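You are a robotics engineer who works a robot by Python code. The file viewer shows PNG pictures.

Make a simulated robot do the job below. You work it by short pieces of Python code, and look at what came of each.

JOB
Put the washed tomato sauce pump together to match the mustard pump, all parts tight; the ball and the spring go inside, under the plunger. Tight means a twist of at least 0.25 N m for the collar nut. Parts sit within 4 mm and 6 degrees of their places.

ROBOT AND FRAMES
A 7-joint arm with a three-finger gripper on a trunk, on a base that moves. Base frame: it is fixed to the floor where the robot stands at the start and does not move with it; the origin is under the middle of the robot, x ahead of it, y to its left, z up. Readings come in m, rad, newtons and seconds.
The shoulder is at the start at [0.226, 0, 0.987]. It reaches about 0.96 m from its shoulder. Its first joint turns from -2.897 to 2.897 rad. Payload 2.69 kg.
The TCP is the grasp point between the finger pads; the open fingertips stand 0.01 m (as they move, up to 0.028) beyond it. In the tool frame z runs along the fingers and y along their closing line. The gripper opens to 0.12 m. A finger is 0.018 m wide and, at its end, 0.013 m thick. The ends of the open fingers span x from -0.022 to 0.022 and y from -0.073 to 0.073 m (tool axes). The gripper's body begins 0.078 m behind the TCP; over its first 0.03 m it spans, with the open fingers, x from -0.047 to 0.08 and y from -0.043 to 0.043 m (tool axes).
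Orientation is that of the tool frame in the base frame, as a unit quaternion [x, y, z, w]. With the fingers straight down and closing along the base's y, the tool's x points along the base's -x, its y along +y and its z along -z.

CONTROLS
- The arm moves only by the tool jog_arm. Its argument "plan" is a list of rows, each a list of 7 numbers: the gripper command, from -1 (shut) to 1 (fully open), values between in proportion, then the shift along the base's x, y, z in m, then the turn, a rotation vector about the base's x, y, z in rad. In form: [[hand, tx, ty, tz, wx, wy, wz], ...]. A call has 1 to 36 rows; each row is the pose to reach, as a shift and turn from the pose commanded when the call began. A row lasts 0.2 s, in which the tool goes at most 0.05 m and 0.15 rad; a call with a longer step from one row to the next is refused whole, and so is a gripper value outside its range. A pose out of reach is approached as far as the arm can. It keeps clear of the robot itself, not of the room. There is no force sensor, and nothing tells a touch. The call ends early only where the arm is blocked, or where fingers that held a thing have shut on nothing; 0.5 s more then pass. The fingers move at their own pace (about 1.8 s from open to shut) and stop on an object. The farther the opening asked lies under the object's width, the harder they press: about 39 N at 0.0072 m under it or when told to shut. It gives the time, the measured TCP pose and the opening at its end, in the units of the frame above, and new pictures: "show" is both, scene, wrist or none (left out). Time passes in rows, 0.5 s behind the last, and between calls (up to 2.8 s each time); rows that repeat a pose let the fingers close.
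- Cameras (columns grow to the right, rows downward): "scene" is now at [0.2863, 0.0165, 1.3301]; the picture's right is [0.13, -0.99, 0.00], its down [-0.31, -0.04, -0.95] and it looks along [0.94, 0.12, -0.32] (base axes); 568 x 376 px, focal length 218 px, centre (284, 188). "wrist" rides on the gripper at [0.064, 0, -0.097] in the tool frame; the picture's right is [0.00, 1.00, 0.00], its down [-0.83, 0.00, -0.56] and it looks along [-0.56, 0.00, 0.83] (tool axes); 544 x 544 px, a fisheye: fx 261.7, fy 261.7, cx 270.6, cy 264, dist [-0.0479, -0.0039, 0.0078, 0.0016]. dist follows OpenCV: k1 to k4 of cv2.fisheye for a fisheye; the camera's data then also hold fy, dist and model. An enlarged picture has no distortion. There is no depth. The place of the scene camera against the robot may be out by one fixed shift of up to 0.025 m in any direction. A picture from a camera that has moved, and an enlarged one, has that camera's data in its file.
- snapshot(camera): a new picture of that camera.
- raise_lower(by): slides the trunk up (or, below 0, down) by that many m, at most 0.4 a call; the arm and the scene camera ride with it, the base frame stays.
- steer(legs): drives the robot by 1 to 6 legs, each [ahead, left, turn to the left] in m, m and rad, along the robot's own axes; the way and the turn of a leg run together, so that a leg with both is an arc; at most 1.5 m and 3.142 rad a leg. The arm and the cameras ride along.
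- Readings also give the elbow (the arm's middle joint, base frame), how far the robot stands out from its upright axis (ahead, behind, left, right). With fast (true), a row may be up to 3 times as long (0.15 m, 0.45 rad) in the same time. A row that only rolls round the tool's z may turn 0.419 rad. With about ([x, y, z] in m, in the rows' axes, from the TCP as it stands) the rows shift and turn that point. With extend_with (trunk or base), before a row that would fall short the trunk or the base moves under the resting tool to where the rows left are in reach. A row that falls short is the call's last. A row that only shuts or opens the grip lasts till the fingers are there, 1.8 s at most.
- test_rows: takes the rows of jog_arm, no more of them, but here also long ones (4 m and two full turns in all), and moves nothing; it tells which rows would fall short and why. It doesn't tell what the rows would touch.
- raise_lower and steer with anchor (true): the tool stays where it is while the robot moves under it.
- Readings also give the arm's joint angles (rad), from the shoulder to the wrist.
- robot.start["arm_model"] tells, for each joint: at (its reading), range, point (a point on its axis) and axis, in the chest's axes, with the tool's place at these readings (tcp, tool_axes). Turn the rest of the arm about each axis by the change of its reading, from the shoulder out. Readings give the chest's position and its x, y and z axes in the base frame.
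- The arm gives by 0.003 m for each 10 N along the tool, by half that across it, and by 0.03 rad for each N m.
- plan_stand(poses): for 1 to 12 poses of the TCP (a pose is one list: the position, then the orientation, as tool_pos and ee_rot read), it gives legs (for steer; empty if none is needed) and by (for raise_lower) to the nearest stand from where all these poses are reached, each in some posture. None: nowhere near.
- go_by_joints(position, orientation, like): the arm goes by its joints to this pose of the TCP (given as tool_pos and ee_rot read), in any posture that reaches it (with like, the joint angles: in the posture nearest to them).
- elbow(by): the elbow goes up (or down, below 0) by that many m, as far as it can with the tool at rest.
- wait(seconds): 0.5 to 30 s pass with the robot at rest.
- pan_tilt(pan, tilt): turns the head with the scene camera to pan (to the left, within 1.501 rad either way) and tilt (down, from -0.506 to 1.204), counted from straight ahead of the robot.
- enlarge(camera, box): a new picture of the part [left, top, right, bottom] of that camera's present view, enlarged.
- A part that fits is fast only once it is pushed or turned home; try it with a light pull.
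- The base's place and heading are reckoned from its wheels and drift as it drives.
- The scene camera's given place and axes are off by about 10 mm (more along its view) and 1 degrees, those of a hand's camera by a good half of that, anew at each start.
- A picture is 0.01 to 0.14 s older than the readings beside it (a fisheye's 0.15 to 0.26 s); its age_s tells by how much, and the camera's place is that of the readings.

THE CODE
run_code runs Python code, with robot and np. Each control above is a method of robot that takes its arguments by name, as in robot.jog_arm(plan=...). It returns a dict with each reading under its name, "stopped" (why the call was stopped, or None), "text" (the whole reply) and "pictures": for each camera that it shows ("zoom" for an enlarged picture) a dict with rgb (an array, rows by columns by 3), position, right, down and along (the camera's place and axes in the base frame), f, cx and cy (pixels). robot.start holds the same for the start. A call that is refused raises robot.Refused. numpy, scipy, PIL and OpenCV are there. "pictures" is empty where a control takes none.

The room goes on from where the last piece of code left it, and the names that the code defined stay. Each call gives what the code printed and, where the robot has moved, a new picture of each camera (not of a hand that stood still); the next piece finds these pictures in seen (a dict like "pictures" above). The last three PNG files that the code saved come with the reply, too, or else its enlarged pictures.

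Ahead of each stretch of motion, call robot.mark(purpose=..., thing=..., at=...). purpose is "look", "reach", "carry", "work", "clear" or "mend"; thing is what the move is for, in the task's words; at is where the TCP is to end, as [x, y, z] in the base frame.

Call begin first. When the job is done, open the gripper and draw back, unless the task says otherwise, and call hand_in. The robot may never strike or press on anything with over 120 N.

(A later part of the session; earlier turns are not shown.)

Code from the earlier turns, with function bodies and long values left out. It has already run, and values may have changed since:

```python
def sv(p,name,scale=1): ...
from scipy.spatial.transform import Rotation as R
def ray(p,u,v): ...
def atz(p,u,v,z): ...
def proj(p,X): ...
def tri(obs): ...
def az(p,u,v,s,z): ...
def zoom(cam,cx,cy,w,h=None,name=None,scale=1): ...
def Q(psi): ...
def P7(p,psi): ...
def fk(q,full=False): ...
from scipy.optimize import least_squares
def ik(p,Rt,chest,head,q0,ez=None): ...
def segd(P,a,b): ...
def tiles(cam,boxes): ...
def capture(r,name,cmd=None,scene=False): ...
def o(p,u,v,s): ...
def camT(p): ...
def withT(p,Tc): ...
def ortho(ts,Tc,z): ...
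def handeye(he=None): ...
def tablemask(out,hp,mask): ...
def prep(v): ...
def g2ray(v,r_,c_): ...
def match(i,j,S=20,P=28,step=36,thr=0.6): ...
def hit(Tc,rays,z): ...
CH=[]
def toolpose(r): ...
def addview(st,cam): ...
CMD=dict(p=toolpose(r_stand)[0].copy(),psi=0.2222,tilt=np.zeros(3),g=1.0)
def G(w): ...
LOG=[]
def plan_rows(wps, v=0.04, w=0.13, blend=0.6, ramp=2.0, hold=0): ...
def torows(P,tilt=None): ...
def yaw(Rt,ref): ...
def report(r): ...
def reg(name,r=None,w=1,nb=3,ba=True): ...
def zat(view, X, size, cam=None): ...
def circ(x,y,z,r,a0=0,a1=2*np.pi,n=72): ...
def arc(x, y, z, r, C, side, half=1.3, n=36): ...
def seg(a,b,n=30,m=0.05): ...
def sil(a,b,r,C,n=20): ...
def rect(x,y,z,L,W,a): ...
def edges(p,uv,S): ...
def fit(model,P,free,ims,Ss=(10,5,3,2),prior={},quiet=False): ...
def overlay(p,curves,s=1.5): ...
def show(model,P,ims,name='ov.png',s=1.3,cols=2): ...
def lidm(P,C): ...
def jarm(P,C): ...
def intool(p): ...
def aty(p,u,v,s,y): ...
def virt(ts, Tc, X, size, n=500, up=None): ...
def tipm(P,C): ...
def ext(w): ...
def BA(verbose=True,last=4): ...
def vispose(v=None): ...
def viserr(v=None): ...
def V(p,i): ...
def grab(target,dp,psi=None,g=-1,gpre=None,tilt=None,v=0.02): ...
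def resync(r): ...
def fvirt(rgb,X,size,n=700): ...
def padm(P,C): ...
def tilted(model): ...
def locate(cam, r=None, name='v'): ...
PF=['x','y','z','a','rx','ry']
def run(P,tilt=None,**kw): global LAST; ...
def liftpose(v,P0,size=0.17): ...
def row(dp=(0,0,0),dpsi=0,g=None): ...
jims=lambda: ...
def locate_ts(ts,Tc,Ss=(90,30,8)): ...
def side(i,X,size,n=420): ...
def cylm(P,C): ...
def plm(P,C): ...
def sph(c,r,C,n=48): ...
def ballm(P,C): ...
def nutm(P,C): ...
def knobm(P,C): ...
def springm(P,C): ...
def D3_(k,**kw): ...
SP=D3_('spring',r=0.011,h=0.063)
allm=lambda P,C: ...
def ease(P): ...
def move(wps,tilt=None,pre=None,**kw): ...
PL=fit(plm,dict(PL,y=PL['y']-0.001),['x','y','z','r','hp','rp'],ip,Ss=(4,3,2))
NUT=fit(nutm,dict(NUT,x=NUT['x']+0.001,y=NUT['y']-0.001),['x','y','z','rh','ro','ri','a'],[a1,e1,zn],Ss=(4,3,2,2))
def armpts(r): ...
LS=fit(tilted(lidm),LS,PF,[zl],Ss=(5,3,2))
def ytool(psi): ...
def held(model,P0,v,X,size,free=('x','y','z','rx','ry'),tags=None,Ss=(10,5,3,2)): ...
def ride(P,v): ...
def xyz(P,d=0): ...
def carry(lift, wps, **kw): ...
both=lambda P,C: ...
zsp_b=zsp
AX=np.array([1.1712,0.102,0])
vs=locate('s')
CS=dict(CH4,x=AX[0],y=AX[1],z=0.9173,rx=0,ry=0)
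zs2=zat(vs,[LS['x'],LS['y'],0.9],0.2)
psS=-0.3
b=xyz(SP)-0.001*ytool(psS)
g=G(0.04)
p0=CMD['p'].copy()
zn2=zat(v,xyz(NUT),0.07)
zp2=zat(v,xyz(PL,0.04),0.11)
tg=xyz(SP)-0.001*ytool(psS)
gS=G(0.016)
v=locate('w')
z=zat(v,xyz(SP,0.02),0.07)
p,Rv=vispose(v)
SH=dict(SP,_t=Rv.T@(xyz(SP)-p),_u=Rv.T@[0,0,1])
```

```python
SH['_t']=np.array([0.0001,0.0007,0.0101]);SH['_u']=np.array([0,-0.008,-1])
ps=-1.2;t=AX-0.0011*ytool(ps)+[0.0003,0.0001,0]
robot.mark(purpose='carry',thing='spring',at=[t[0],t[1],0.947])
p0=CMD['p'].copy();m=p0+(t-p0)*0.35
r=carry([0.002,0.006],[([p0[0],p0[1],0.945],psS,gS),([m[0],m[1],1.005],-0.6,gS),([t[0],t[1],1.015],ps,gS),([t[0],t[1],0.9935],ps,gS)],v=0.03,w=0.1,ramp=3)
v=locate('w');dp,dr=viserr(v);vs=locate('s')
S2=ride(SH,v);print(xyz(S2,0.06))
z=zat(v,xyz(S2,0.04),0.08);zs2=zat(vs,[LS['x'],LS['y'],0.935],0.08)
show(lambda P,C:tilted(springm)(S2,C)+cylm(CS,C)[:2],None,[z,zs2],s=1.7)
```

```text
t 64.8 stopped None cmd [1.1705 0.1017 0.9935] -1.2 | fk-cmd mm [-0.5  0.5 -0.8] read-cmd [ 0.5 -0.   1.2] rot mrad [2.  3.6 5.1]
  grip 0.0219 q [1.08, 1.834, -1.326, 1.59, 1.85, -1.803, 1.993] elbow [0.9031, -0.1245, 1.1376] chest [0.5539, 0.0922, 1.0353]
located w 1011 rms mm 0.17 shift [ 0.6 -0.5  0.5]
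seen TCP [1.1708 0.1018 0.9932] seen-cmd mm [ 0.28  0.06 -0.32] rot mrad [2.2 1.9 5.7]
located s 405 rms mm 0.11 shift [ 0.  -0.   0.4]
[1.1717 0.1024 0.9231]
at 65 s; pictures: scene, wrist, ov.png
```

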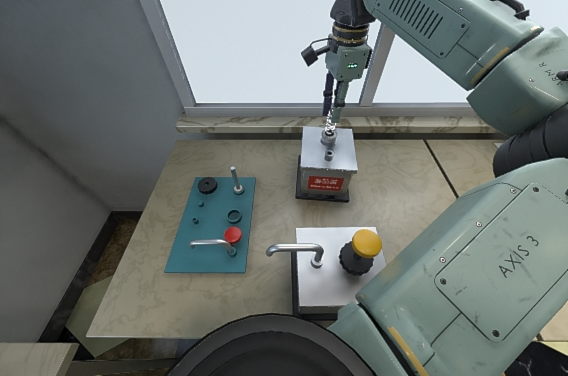

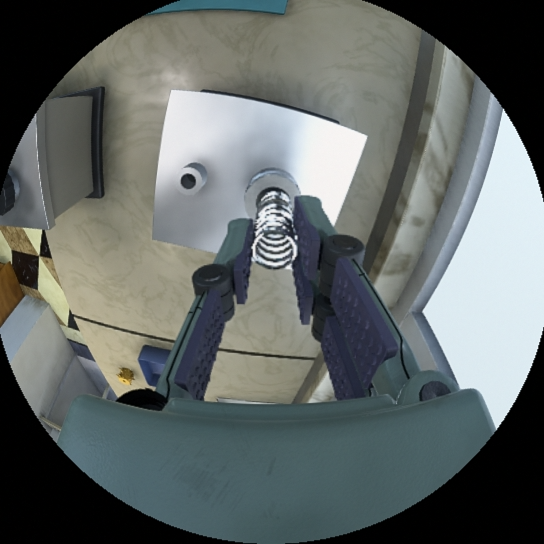

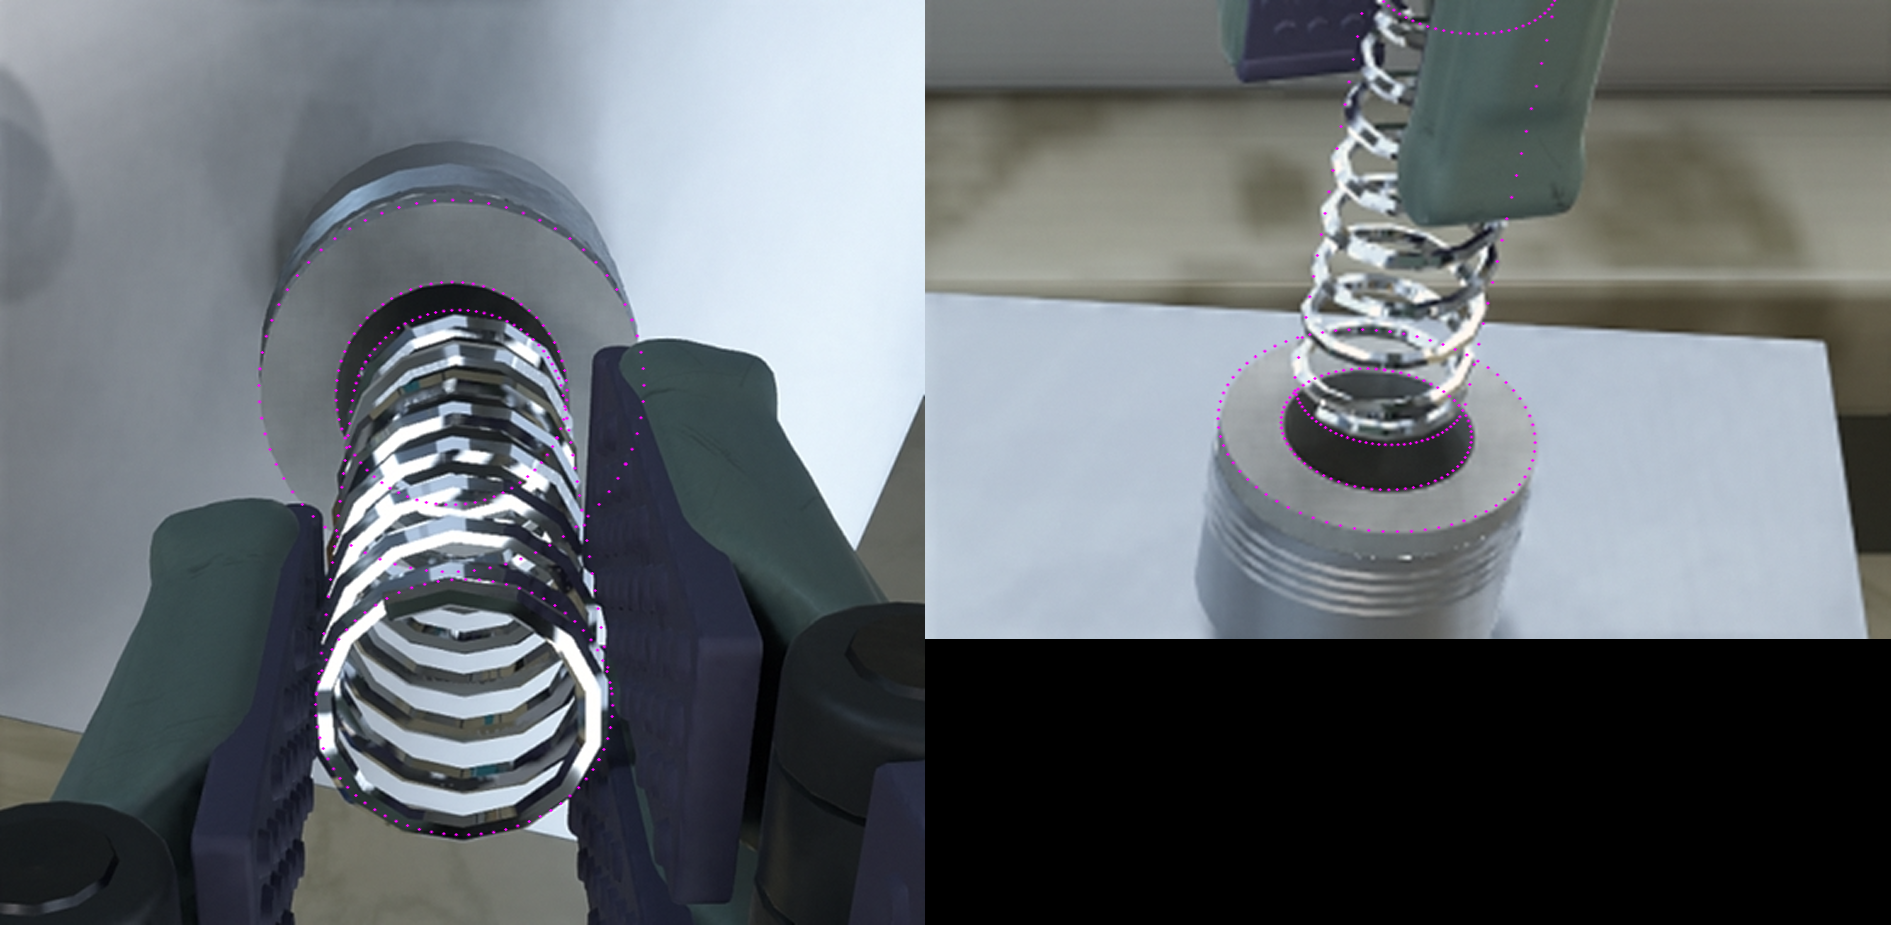

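```python
p0=CMD['p'].copy()
r=move([(p0+[-0.0003,-0.0002,-0.005],ps,gS),([p0[0]-0.0002,p0[1]-0.0001,0.947],ps,gS)],v=0.009)
v=locate('w');dp,dr=viserr(v)
S2=ride(SH,v)
z=zat(v,xyz(S2,0.01),0.08);zs2=zat(vs,[LS['x'],LS['y'],0.925],0.08)
show(lambda P,C:tilted(springm)(S2,C)[:1]+cylm(CS,C)[:2],None,[z,zs2],s=1.4)
```

```text
t 66.7 stopped None cmd [1.1703 0.1016 0.947 ] -1.2 | fk-cmd mm [ 0.8 -1.4  6.3] read-cmd [ 0.2 -1.5  6.9] rot mrad [-5.7 -4.2 -0.1]
  grip 0.0219 q [1.098, 1.791, -1.379, 1.646, 1.801, -1.742, 2.011] elbow [0.9026, -0.1303, 1.1212] chest [0.5526, 0.0929, 1.0351]
located w 935 rms mm 0.18 shift [-0.7 -0.2  0.6]
seen TCP [1.1706 0.1001 0.9539] seen-cmd mm [ 0.3  -1.49  6.89] rot mrad [-5.2 -5.8  1.4]
at 67 s; pictures: scene, wrist, ov.png
```

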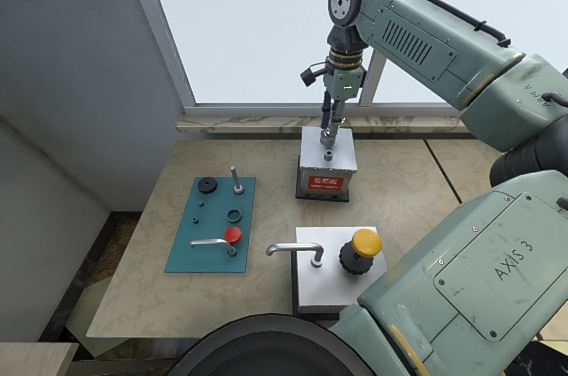

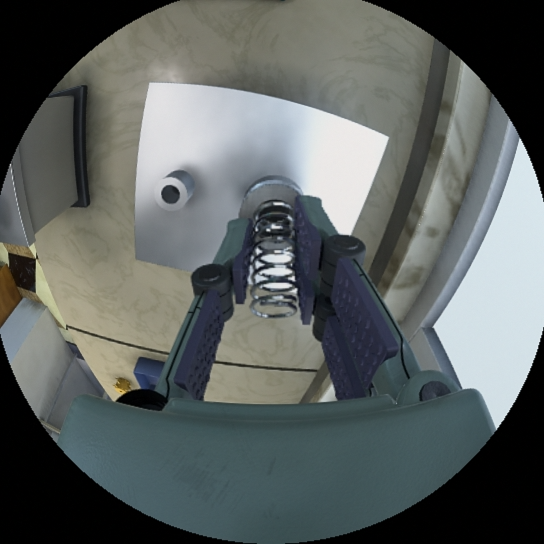

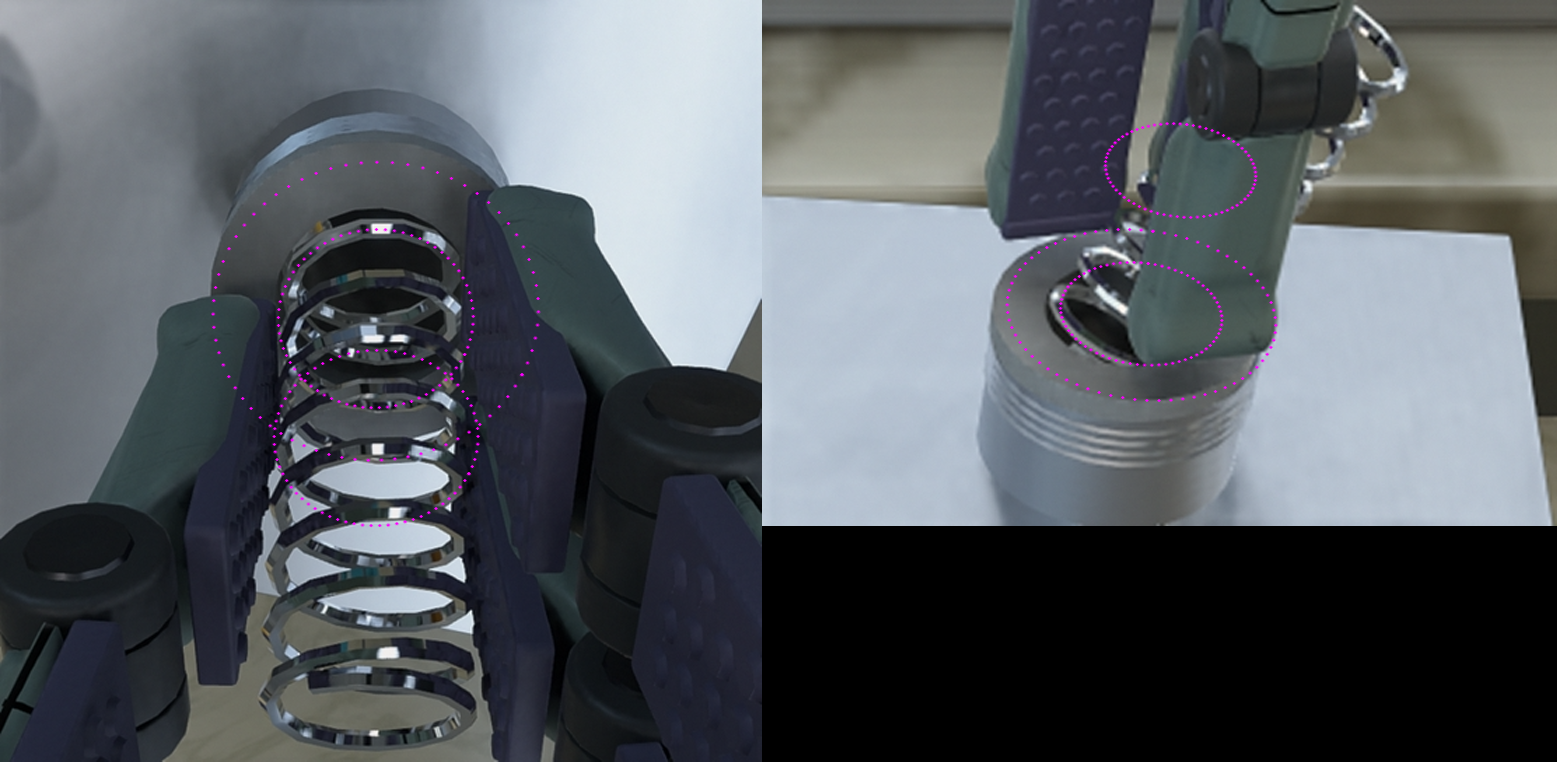

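```python
vs=locate('s')
zw=zat(v,[1.172,0.095,0.94],0.075);zs2=zat(vs,[1.172,0.095,0.94],0.085)
zl=zat(v,[1.15,0.1,0.89],0.17);zl2=zat(vs,[1.15,0.1,0.89],0.14)
Lw=fit(tilted(lidm),dict(LS,y=LS['y']+0.002),PF,[(zl,['e0','e1','e2','e3','si']),(zl2,['e0','e1','e2','e3','si'])],Ss=(6,4,3,2))
show(tilted(lidm),Lw,[zl,zl2]);sv(zw,'w.png',2);sv(zs2,'s.png',2)
```

```text
located s 419 rms mm 0.11 shift [-1.1 -0.4 -0.1]
{'x': 1.171, 'y': 0.1033, 'z': 0.8907, 'a': -3.0201, 'rx': -0.0023, 'ry': -0.0024} median px [0.2, 0.25]
at 67 s; pictures: ov.png, w.png, s.png
```

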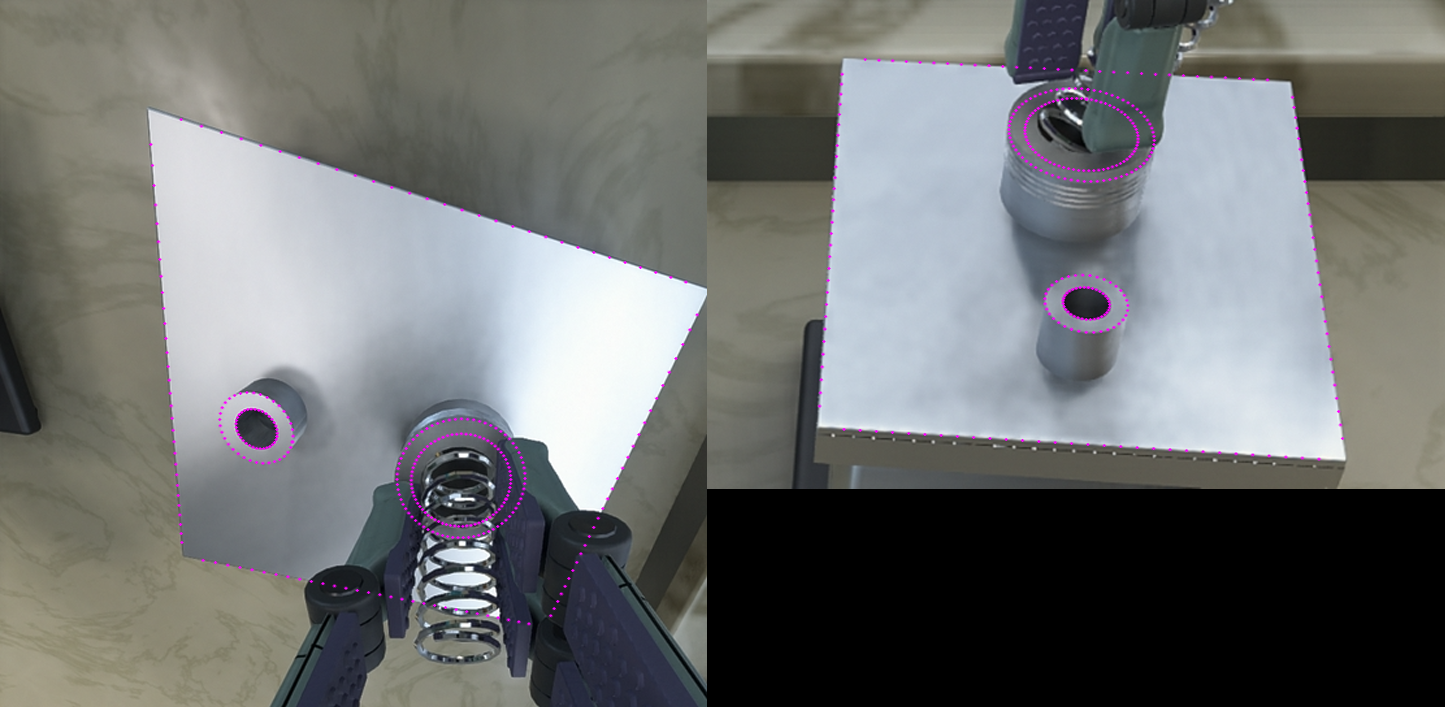

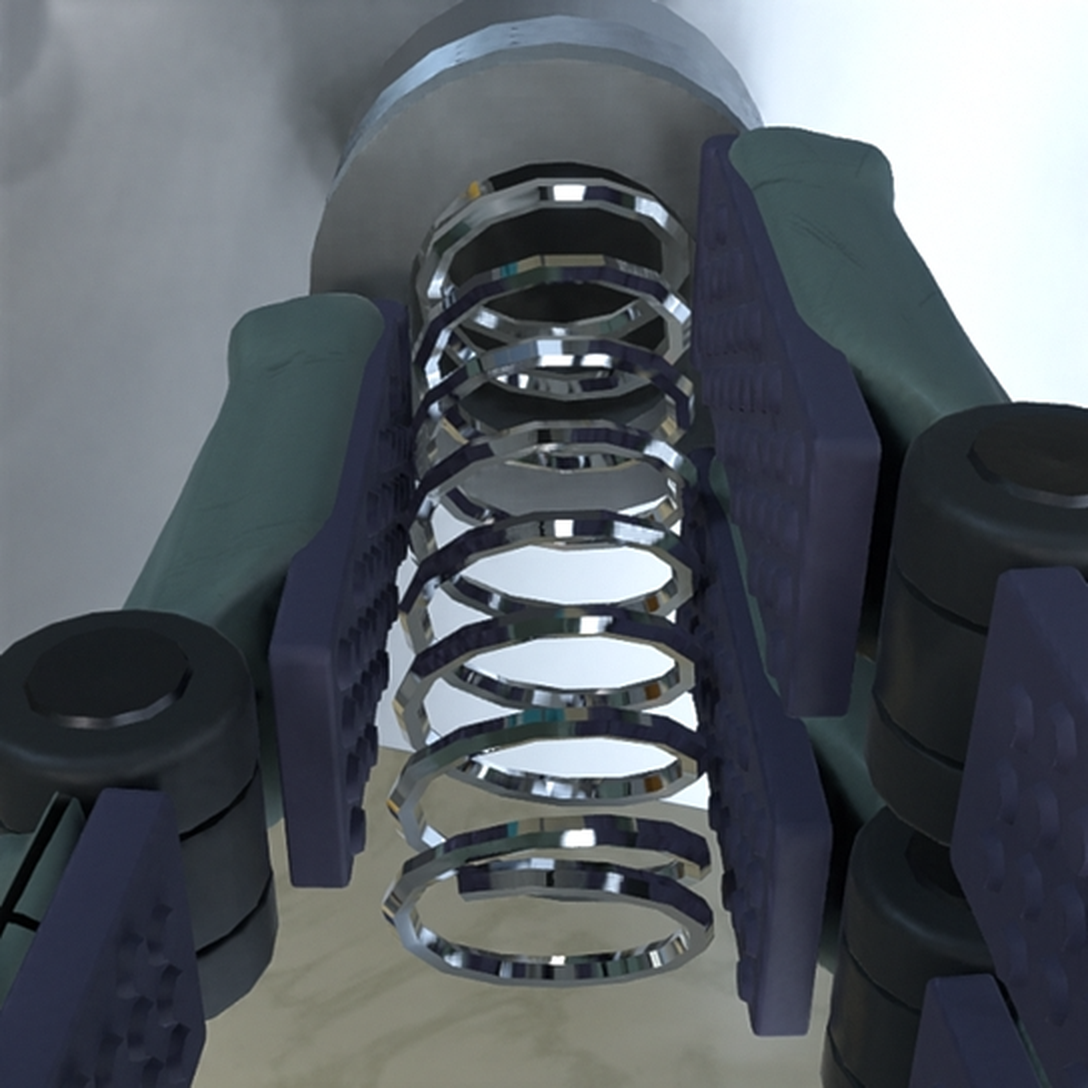

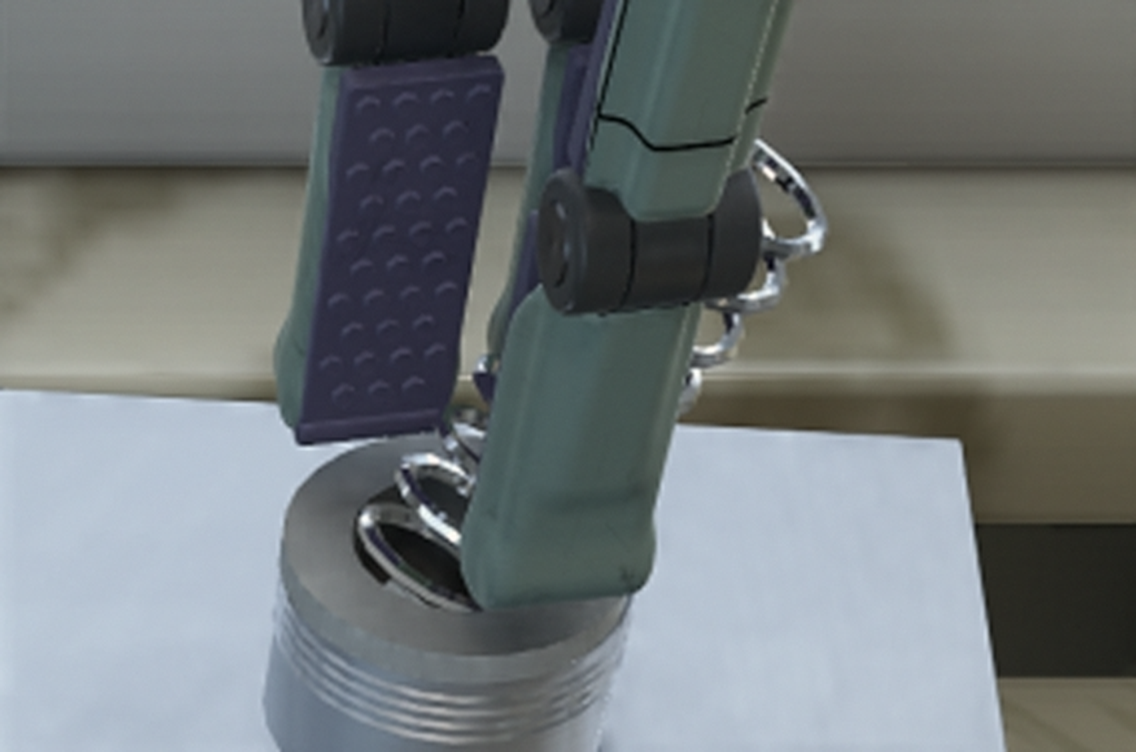

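```python
def helix(P,C=None,t0=0,t1=8,n=400):
    t=np.linspace(t0,t1,n);a=2*np.pi*t+P['ph']
    return [('h',np.stack([P['x']+P['rc']*np.cos(a),P['y']+P['rc']*np.sin(a),P['z']+P['pi']*t],1))]
wp=[(570,192),(650,210),(680,255),(480,215),(570,268),(640,277),(470,297),(432,345),(570,351),(650,370),(685,400),(470,375),(425,420),(570,433),(660,452),(480,460),(425,500),(570,527),(660,543),(480,550),(415,595),(580,622),(670,642),(470,643),(408,695),(570,722),(670,740),(470,743),(398,795),(580,835),(680,845),(470,850),(395,895),(560,698),(660,690),(560,787),(660,782),(570,461),(570,385)]
sp_=[(760,150),(800,190),(820,235),(795,250),(778,285),(745,305),(735,335),(710,358),(692,390),(402,475),(430,462),(435,525),(365,520),(400,570),(390,510)]
def fithelix(P,free,obs,t0=-0.5,t1=8.5):
    P=dict(P)
    def f(x):
        Pn=dict(P);Pn.update(zip(free,x));X=tilted(lambda P,C:helix(P,C,t0,t1,1500))(Pn,np.zeros(3))[0][1];r=[]
        for p,pts,s in obs:
            uv=proj(p,X);q=(np.array(pts)+0.5)/s;a=uv[:-1];d=uv[1:]-a
            t=np.clip(((q[:,None]-a)*d).sum(-1)/(d*d).sum(-1),0,1);r.append(np.linalg.norm(q[:,None]-a-t[...,None]*d,axis=-1).min(1))
        return np.concatenate(r)
    s=least_squares(f,[P[k] for k in free],x_scale=[0.001 if k in('x','y','z','rc','pi') else 0.05 for k in free],loss='soft_l1',f_scale=2);P.update(zip(free,map(float,s.x)));P['cost']=s.cost;return P
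best=[]
for ph in np.arange(0,6.28,0.8):
  for tl in (0.33,0.42):
    P0=dict(x=1.171,y=0.103,z=0.915,rx=tl*0.93,ry=tl*0.36,rc=0.0098,pi=0.0072,ph=ph)
    best.append(fithelix(P0,['x','y','rx','ry','rc','pi','ph'],[(zw,wp,2),(zs2,sp_,2)]))
best.sort(key=lambda P:P['cost']);HX=best[0]
for b_ in best[:3]: print({k:round(x,4) for k,x in b_.items()})
CS=fit(cylm,dict(CS,y=0.1038),['x','y'],[(zw,['fl']),(zs2,['fl'])],Ss=(5,3,2))
show(lambda P,C:tilted(helix)(P,C)+cylm(CS,C)[:2],HX,[zw,zs2],s=1.7)
p,Rv=vispose(v);u=R.from_rotvec([HX['rx'],HX['ry'],0]).apply([0,0,1]);print('foot in tool',Rv.T@(xyz(HX)-p),'axis',Rv.T@u)
```

```text
{'x': 1.1696, 'y': 0.1053, 'z': 0.915, 'rx': 0.4666, 'ry': 0.1508, 'rc': 0.0103, 'pi': 0.0076, 'ph': 2.6561, 'cost': np.float64(36.9201)}
{'x': 1.1696, 'y': 0.1053, 'z': 0.915, 'rx': 0.4666, 'ry': 0.1508, 'rc': 0.0103, 'pi': 0.0076, 'ph': 2.6561, 'cost': np.float64(36.9201)}
{'x': 1.1696, 'y': 0.1053, 'z': 0.915, 'rx': 0.4666, 'ry': 0.1508, 'rc': 0.0103, 'pi': 0.0076, 'ph': 2.6561, 'cost': np.float64(36.9201)}
{'x': 1.1697, 'y': 0.1041} median px [1.29, 0.46]
foot in tool [0.0055 0.0008 0.0389] axis [-0.4762 -0.025  -0.879 ]
at 67 s; pictures: ov.png
```

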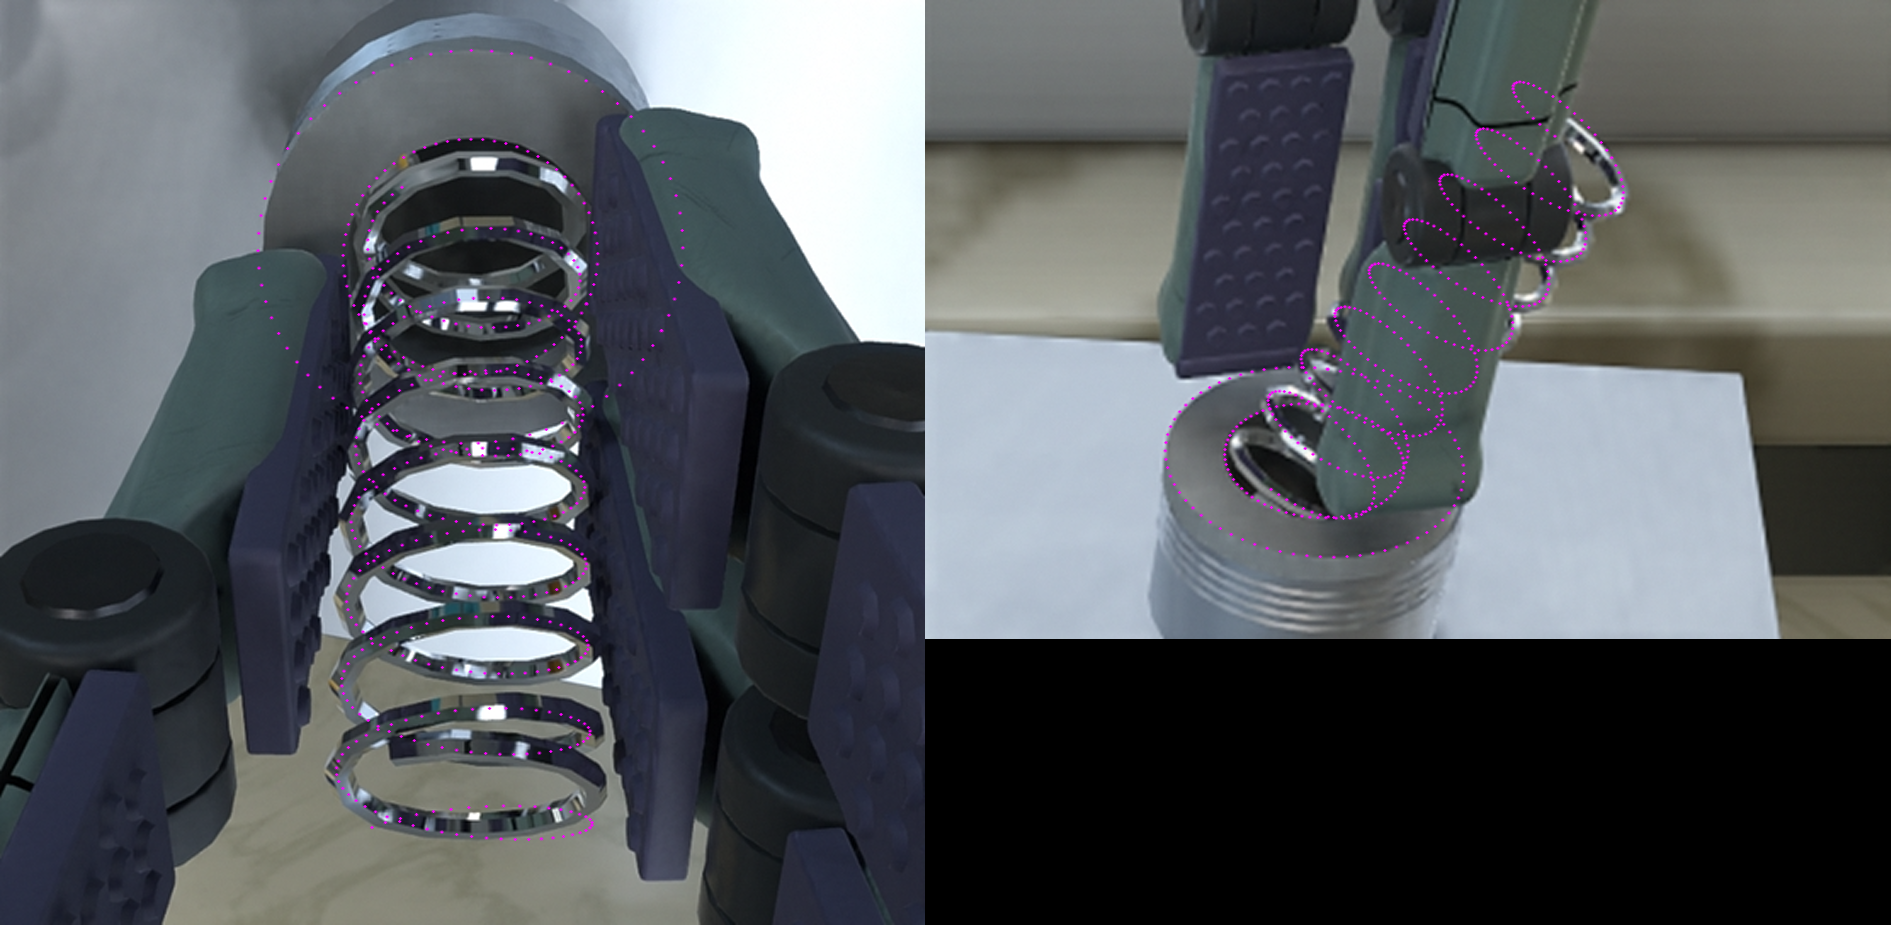

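```python
def run_poses(L,test=False):
    global LAST
    Rc=R.from_rotvec(CMD['tilt'])*Q(CMD['psi'])
    rows=[[round(float(g),3)]+[float(a) for a in np.array(p)-CMD['p']]+[float(a) for a in (Rr*Rc.inv()).as_rotvec()] for p,Rr,g in L]
    t=robot.test_rows(plan=rows)['text']
    if test: print(t);print(np.array(rows));return
    if 'every row is in reach' not in t: raise RuntimeError(t)
    r=robot.jog_arm(plan=rows);p,Rr,g=L[-1]
    zt_=-Rr.as_matrix()[:,2];ax=np.cross([0,0,1],zt_);s=np.linalg.norm(ax);tl=ax/max(s,1e-12)*np.arctan2(s,zt_[2])
    CMD.update(p=np.array(p,float),tilt=tl,psi=float(yaw((R.from_rotvec(-tl)*Rr).as_matrix(),CMD['psi'])),g=round(float(g),3))
    CH.append(r);LOG.append((dict(CMD),r));LAST=r;report(r)
    if r['stopped']: print(r['text']);resync(r);raise RuntimeError('stopped')
    return r
p,Rv=vispose(v);u=R.from_rotvec([HX['rx'],HX['ry'],0]).apply([0,0,1]);F0=xyz(HX)-0.001*u
Ft=Rv.T@(F0-p);ut=Rv.T@u;RH_t=Rv.T@R.from_rotvec([HX['rx'],HX['ry'],0]).as_matrix()
ax=np.cross(u,[0,0,1]);th0=np.arcsin(np.linalg.norm(ax));ax/=np.linalg.norm(ax);wdir=-np.r_[u[:2],0]/np.linalg.norm(u[:2])
d0=0.9173-F0[2];side_=lambda th,d:d*np.tan(th)+0.0114/np.cos(th)
L=[];fr=[0,0.03,0.1,0.2,0.31,0.42,0.53,0.64,0.74,0.83,0.91,0.97,1.0]
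for f_ in fr:
    th=th0*(1-f_);d=d0-0.0004-(d0-0.0004-0.002)*min(1,f_*2)
    F=F0+wdir*(side_(th,d)-side_(th0,d0)-0.0015*f_);F[2]=0.9173-d
    Rr=R.from_rotvec(ax*th0*f_)*R.from_matrix(Rv);L.append((F-Rr.apply(Ft),Rr,CMD['g']))
print('foot end',F)
L.append((L[-1][0]+[0,0,-0.0015],L[-1][1],CMD['g']))
run_poses(L,True)
robot.mark(purpose='mend',thing='spring',at=list(L[-1][0]))
r=run_poses(L)
v=locate('w');p,Rv=vispose(v);print('seen-cmd',(p-CMD['p'])*1000,'foot if rigid',p+Rv@Ft,'axis',Rv@ut);vs=locate('s')
def helix_from_tool(v):
    p,Rv=vispose(v);u=Rv@ut;c=p+Rv@Ft+0.001*u;a=np.cross([0,0,1],u);a=a/np.linalg.norm(a)*np.arcsin(np.linalg.norm(a))
    Rz=R.from_rotvec(a).as_matrix().T@Rv@RH_t
    return dict(HX,x=c[0],y=c[1],z=c[2],rx=a[0],ry=a[1],ph=HX['ph']+np.arctan2(Rz[1,0],Rz[0,0]))
H2_=helix_from_tool(v)
zw=zat(v,[1.171,0.102,0.94],0.08);zs2=zat(vs,[1.171,0.105,0.94],0.085)
CS=fit(cylm,dict(CS,x=1.1708,y=0.103),['x','y'],[(zw,['fl']),(zs2,['fl'])],Ss=(8,5,3,2))
show(lambda P,C:tilted(helix)(P,C)+cylm(CS,C)[:2],H2_,[zw,zs2],s=1.7);sv(zw,'w.png',2);sv(zs2,'s.png',2)
```

```text
foot end [1.1709 0.1013 0.9153]
every row is in reach
[[-0.733   0.0004 -0.0017  0.0073 -0.0052 -0.0058  0.0014]
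 [-0.733   0.0003 -0.0013  0.0074 -0.0192 -0.0103  0.0015]
 [-0.733  -0.     -0.0005  0.0077 -0.0519 -0.0208  0.0015]
 [-0.733  -0.0004  0.0008  0.008  -0.0985 -0.0359  0.0016]
 [-0.733  -0.0009  0.0022  0.0082 -0.1499 -0.0524  0.0017]
 [-0.733  -0.0014  0.0037  0.0083 -0.2012 -0.069   0.0018]
 [-0.733  -0.0019  0.0053  0.0082 -0.2526 -0.0855  0.0019]
 [-0.733  -0.0024  0.007   0.0079 -0.3039 -0.102   0.002 ]
 [-0.733  -0.0029  0.0085  0.0075 -0.3506 -0.1171  0.0021]
 [-0.733  -0.0034  0.0099  0.0071 -0.3926 -0.1306  0.0022]
 [-0.733  -0.0038  0.0111  0.0067 -0.4299 -0.1426  0.0023]
 [-0.733  -0.0041  0.012   0.0063 -0.4579 -0.1517  0.0023]
 [-0.733  -0.0042  0.0125  0.0061 -0.4719 -0.1562  0.0023]
 [-0.733  -0.0042  0.0125  0.0046 -0.4719 -0.1562  0.0023]]
t 69.7 stopped None cmd [1.1661 0.1141 0.9516] -1.1976 | fk-cmd mm [-0.6  0.   1.1] read-cmd [-0.7 -0.3  1.5] rot mrad [-3.6  1.4 -3.4]
  grip 0.0219 q [0.937, 1.957, -1.557, 1.785, 1.578, -1.84, 2.222] elbow [0.927, -0.076, 1.1706] chest [0.5539, 0.0934, 1.0348]
located w 538 rms mm 0.18 shift [-0.2  0.2  0.9]
seen-cmd [-0.5898  0.8277  1.2023] foot if rigid [1.1702 0.1023 0.9149] axis [ 0.0024 -0.0049  1.    ]
located s 361 rms mm 0.1 shift [ 0.   0.1 -0.1]
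{'x': 1.1698, 'y': 0.103} median px [0.95, 0.5]
at 70 s; pictures: scene, wrist, ov.png, w.png, s.png
```

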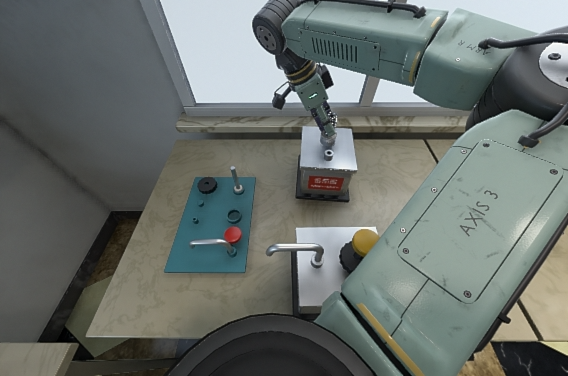

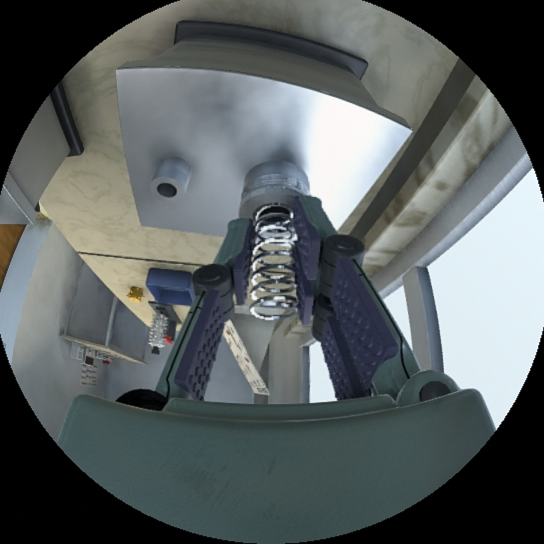

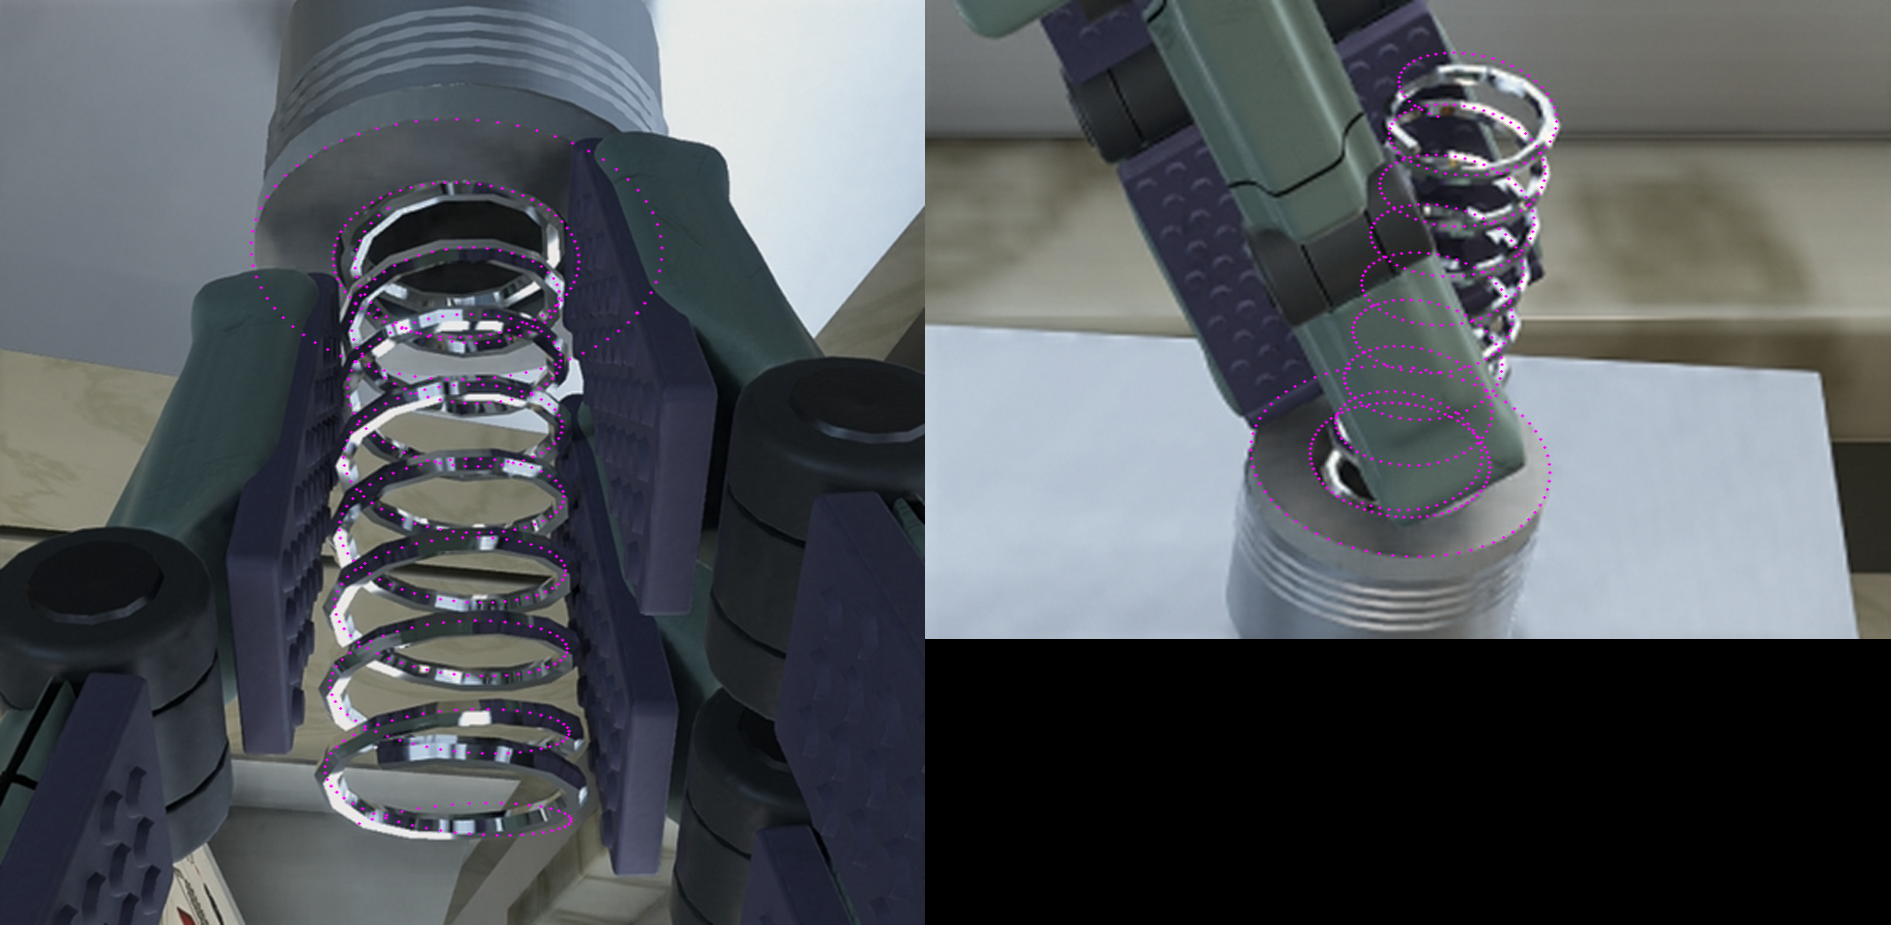

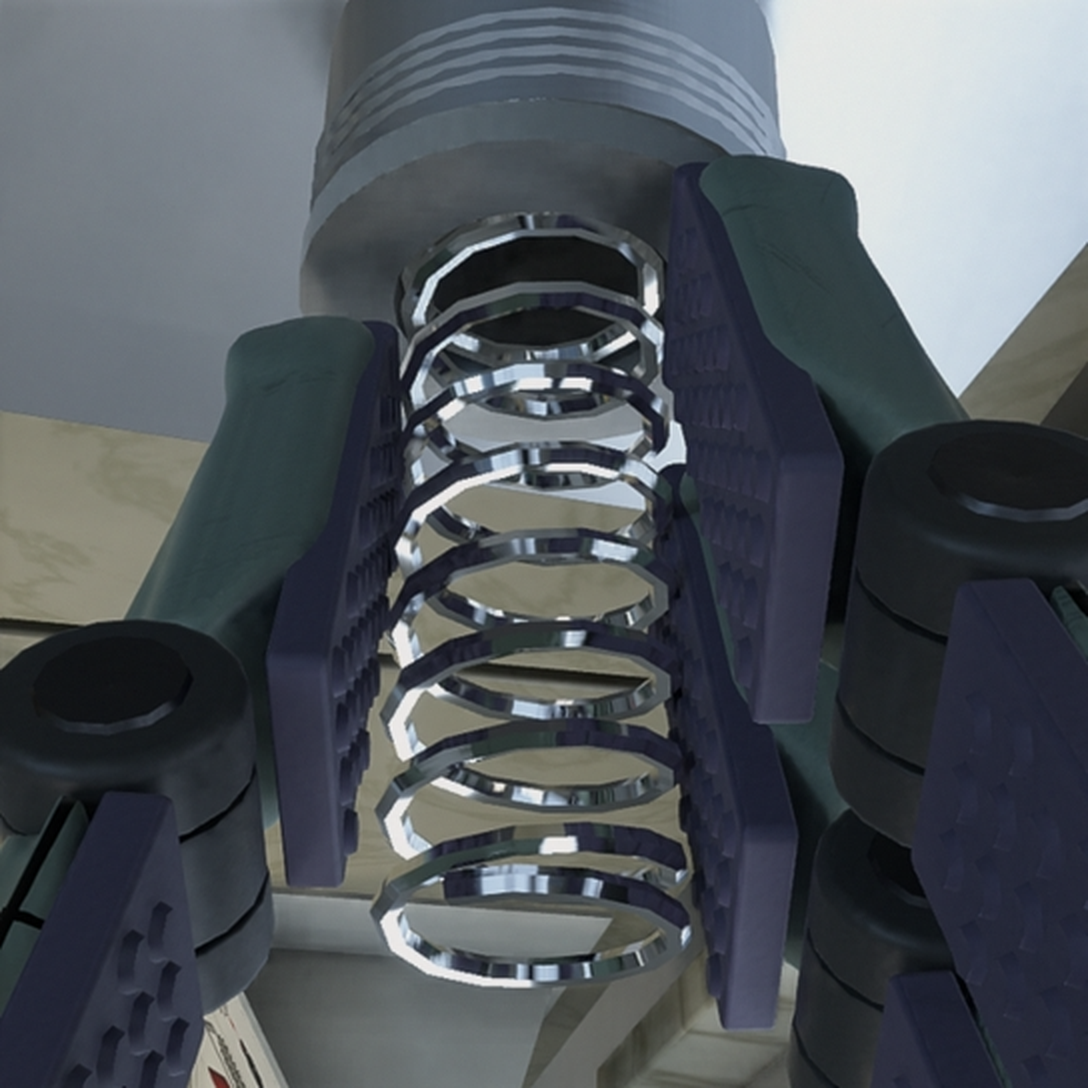

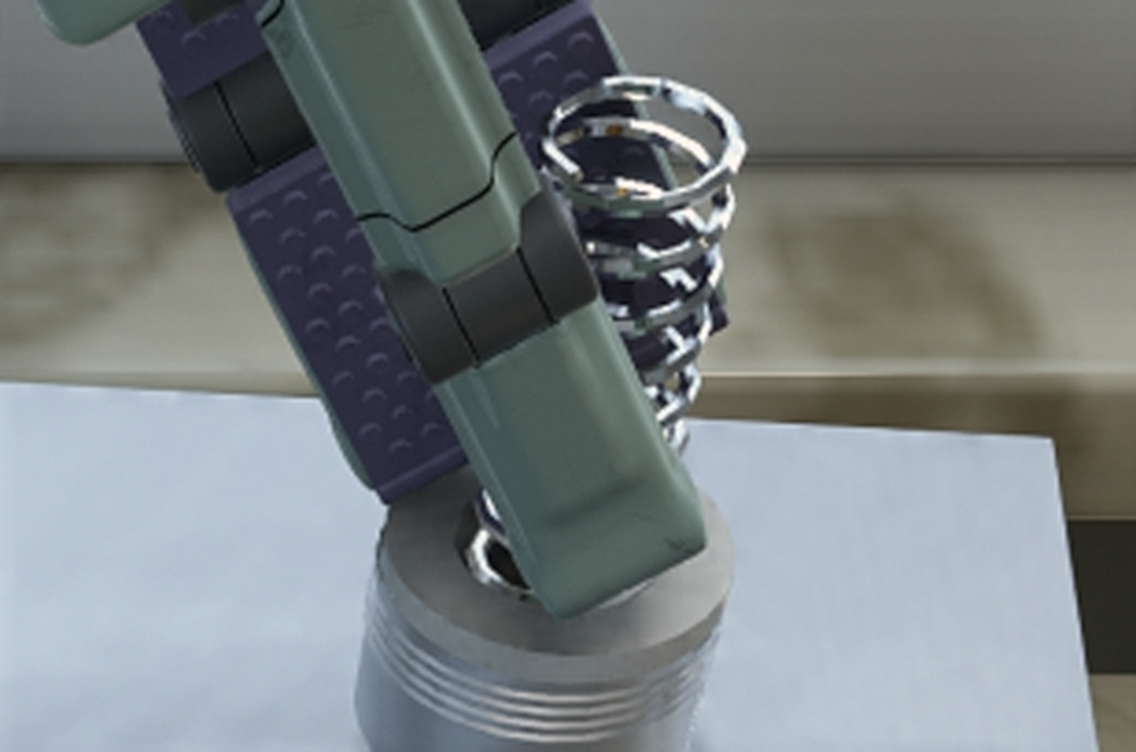

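```python
Rc=R.from_rotvec(CMD['tilt'])*Q(CMD['psi']);p0=CMD['p'].copy()
robot.mark(purpose='mend',thing='spring',at=list(p0+[0,0.0004,-0.002]))
r=run_poses([(p0+[-0.0001,0.0003,-0.001],Rc,CMD['g']),(p0+[-0.0002,0.0006,-0.002],Rc,CMD['g'])])
v=locate('w');p,Rv=vispose(v);print('seen-cmd',(p-CMD['p'])*1000,'foot if rigid',p+Rv@Ft,'axis',Rv@ut)
H2_=helix_from_tool(v)
zw=zat(v,[1.171,0.102,0.935],0.08);zs2=zat(vs,[1.171,0.105,0.94],0.085)
CS=fit(cylm,CS,['x','y'],[(zw,['fl']),(zs2,['fl'])],Ss=(5,3,2))
show(lambda P,C:tilted(helix)(P,C)+cylm(CS,C)[:2],H2_,[zw,zs2],s=1.7)
```

```text
t 70.6 stopped None cmd [1.1659 0.1147 0.9496] -1.1976 | fk-cmd mm [ 0.  -0.1  2.3] read-cmd [-0.1  0.2  2.7] rot mrad [-2.9 -1.8 -2.3]
  grip 0.0219 q [0.937, 1.955, -1.557, 1.787, 1.574, -1.838, 2.224] elbow [0.9251, -0.0763, 1.1704] chest [0.5537, 0.0934, 1.0349]
located w 506 rms mm 0.19 shift [-0.3  0.6 -0.7]
seen-cmd [-0.1748  0.6335  1.3855] foot if rigid [1.1705 0.1025 0.9132] axis [-0.0008  0.0011  1.    ]
{'x': 1.1699, 'y': 0.103} median px [0.74, 0.86]
at 71 s; pictures: scene, wrist, ov.png
```

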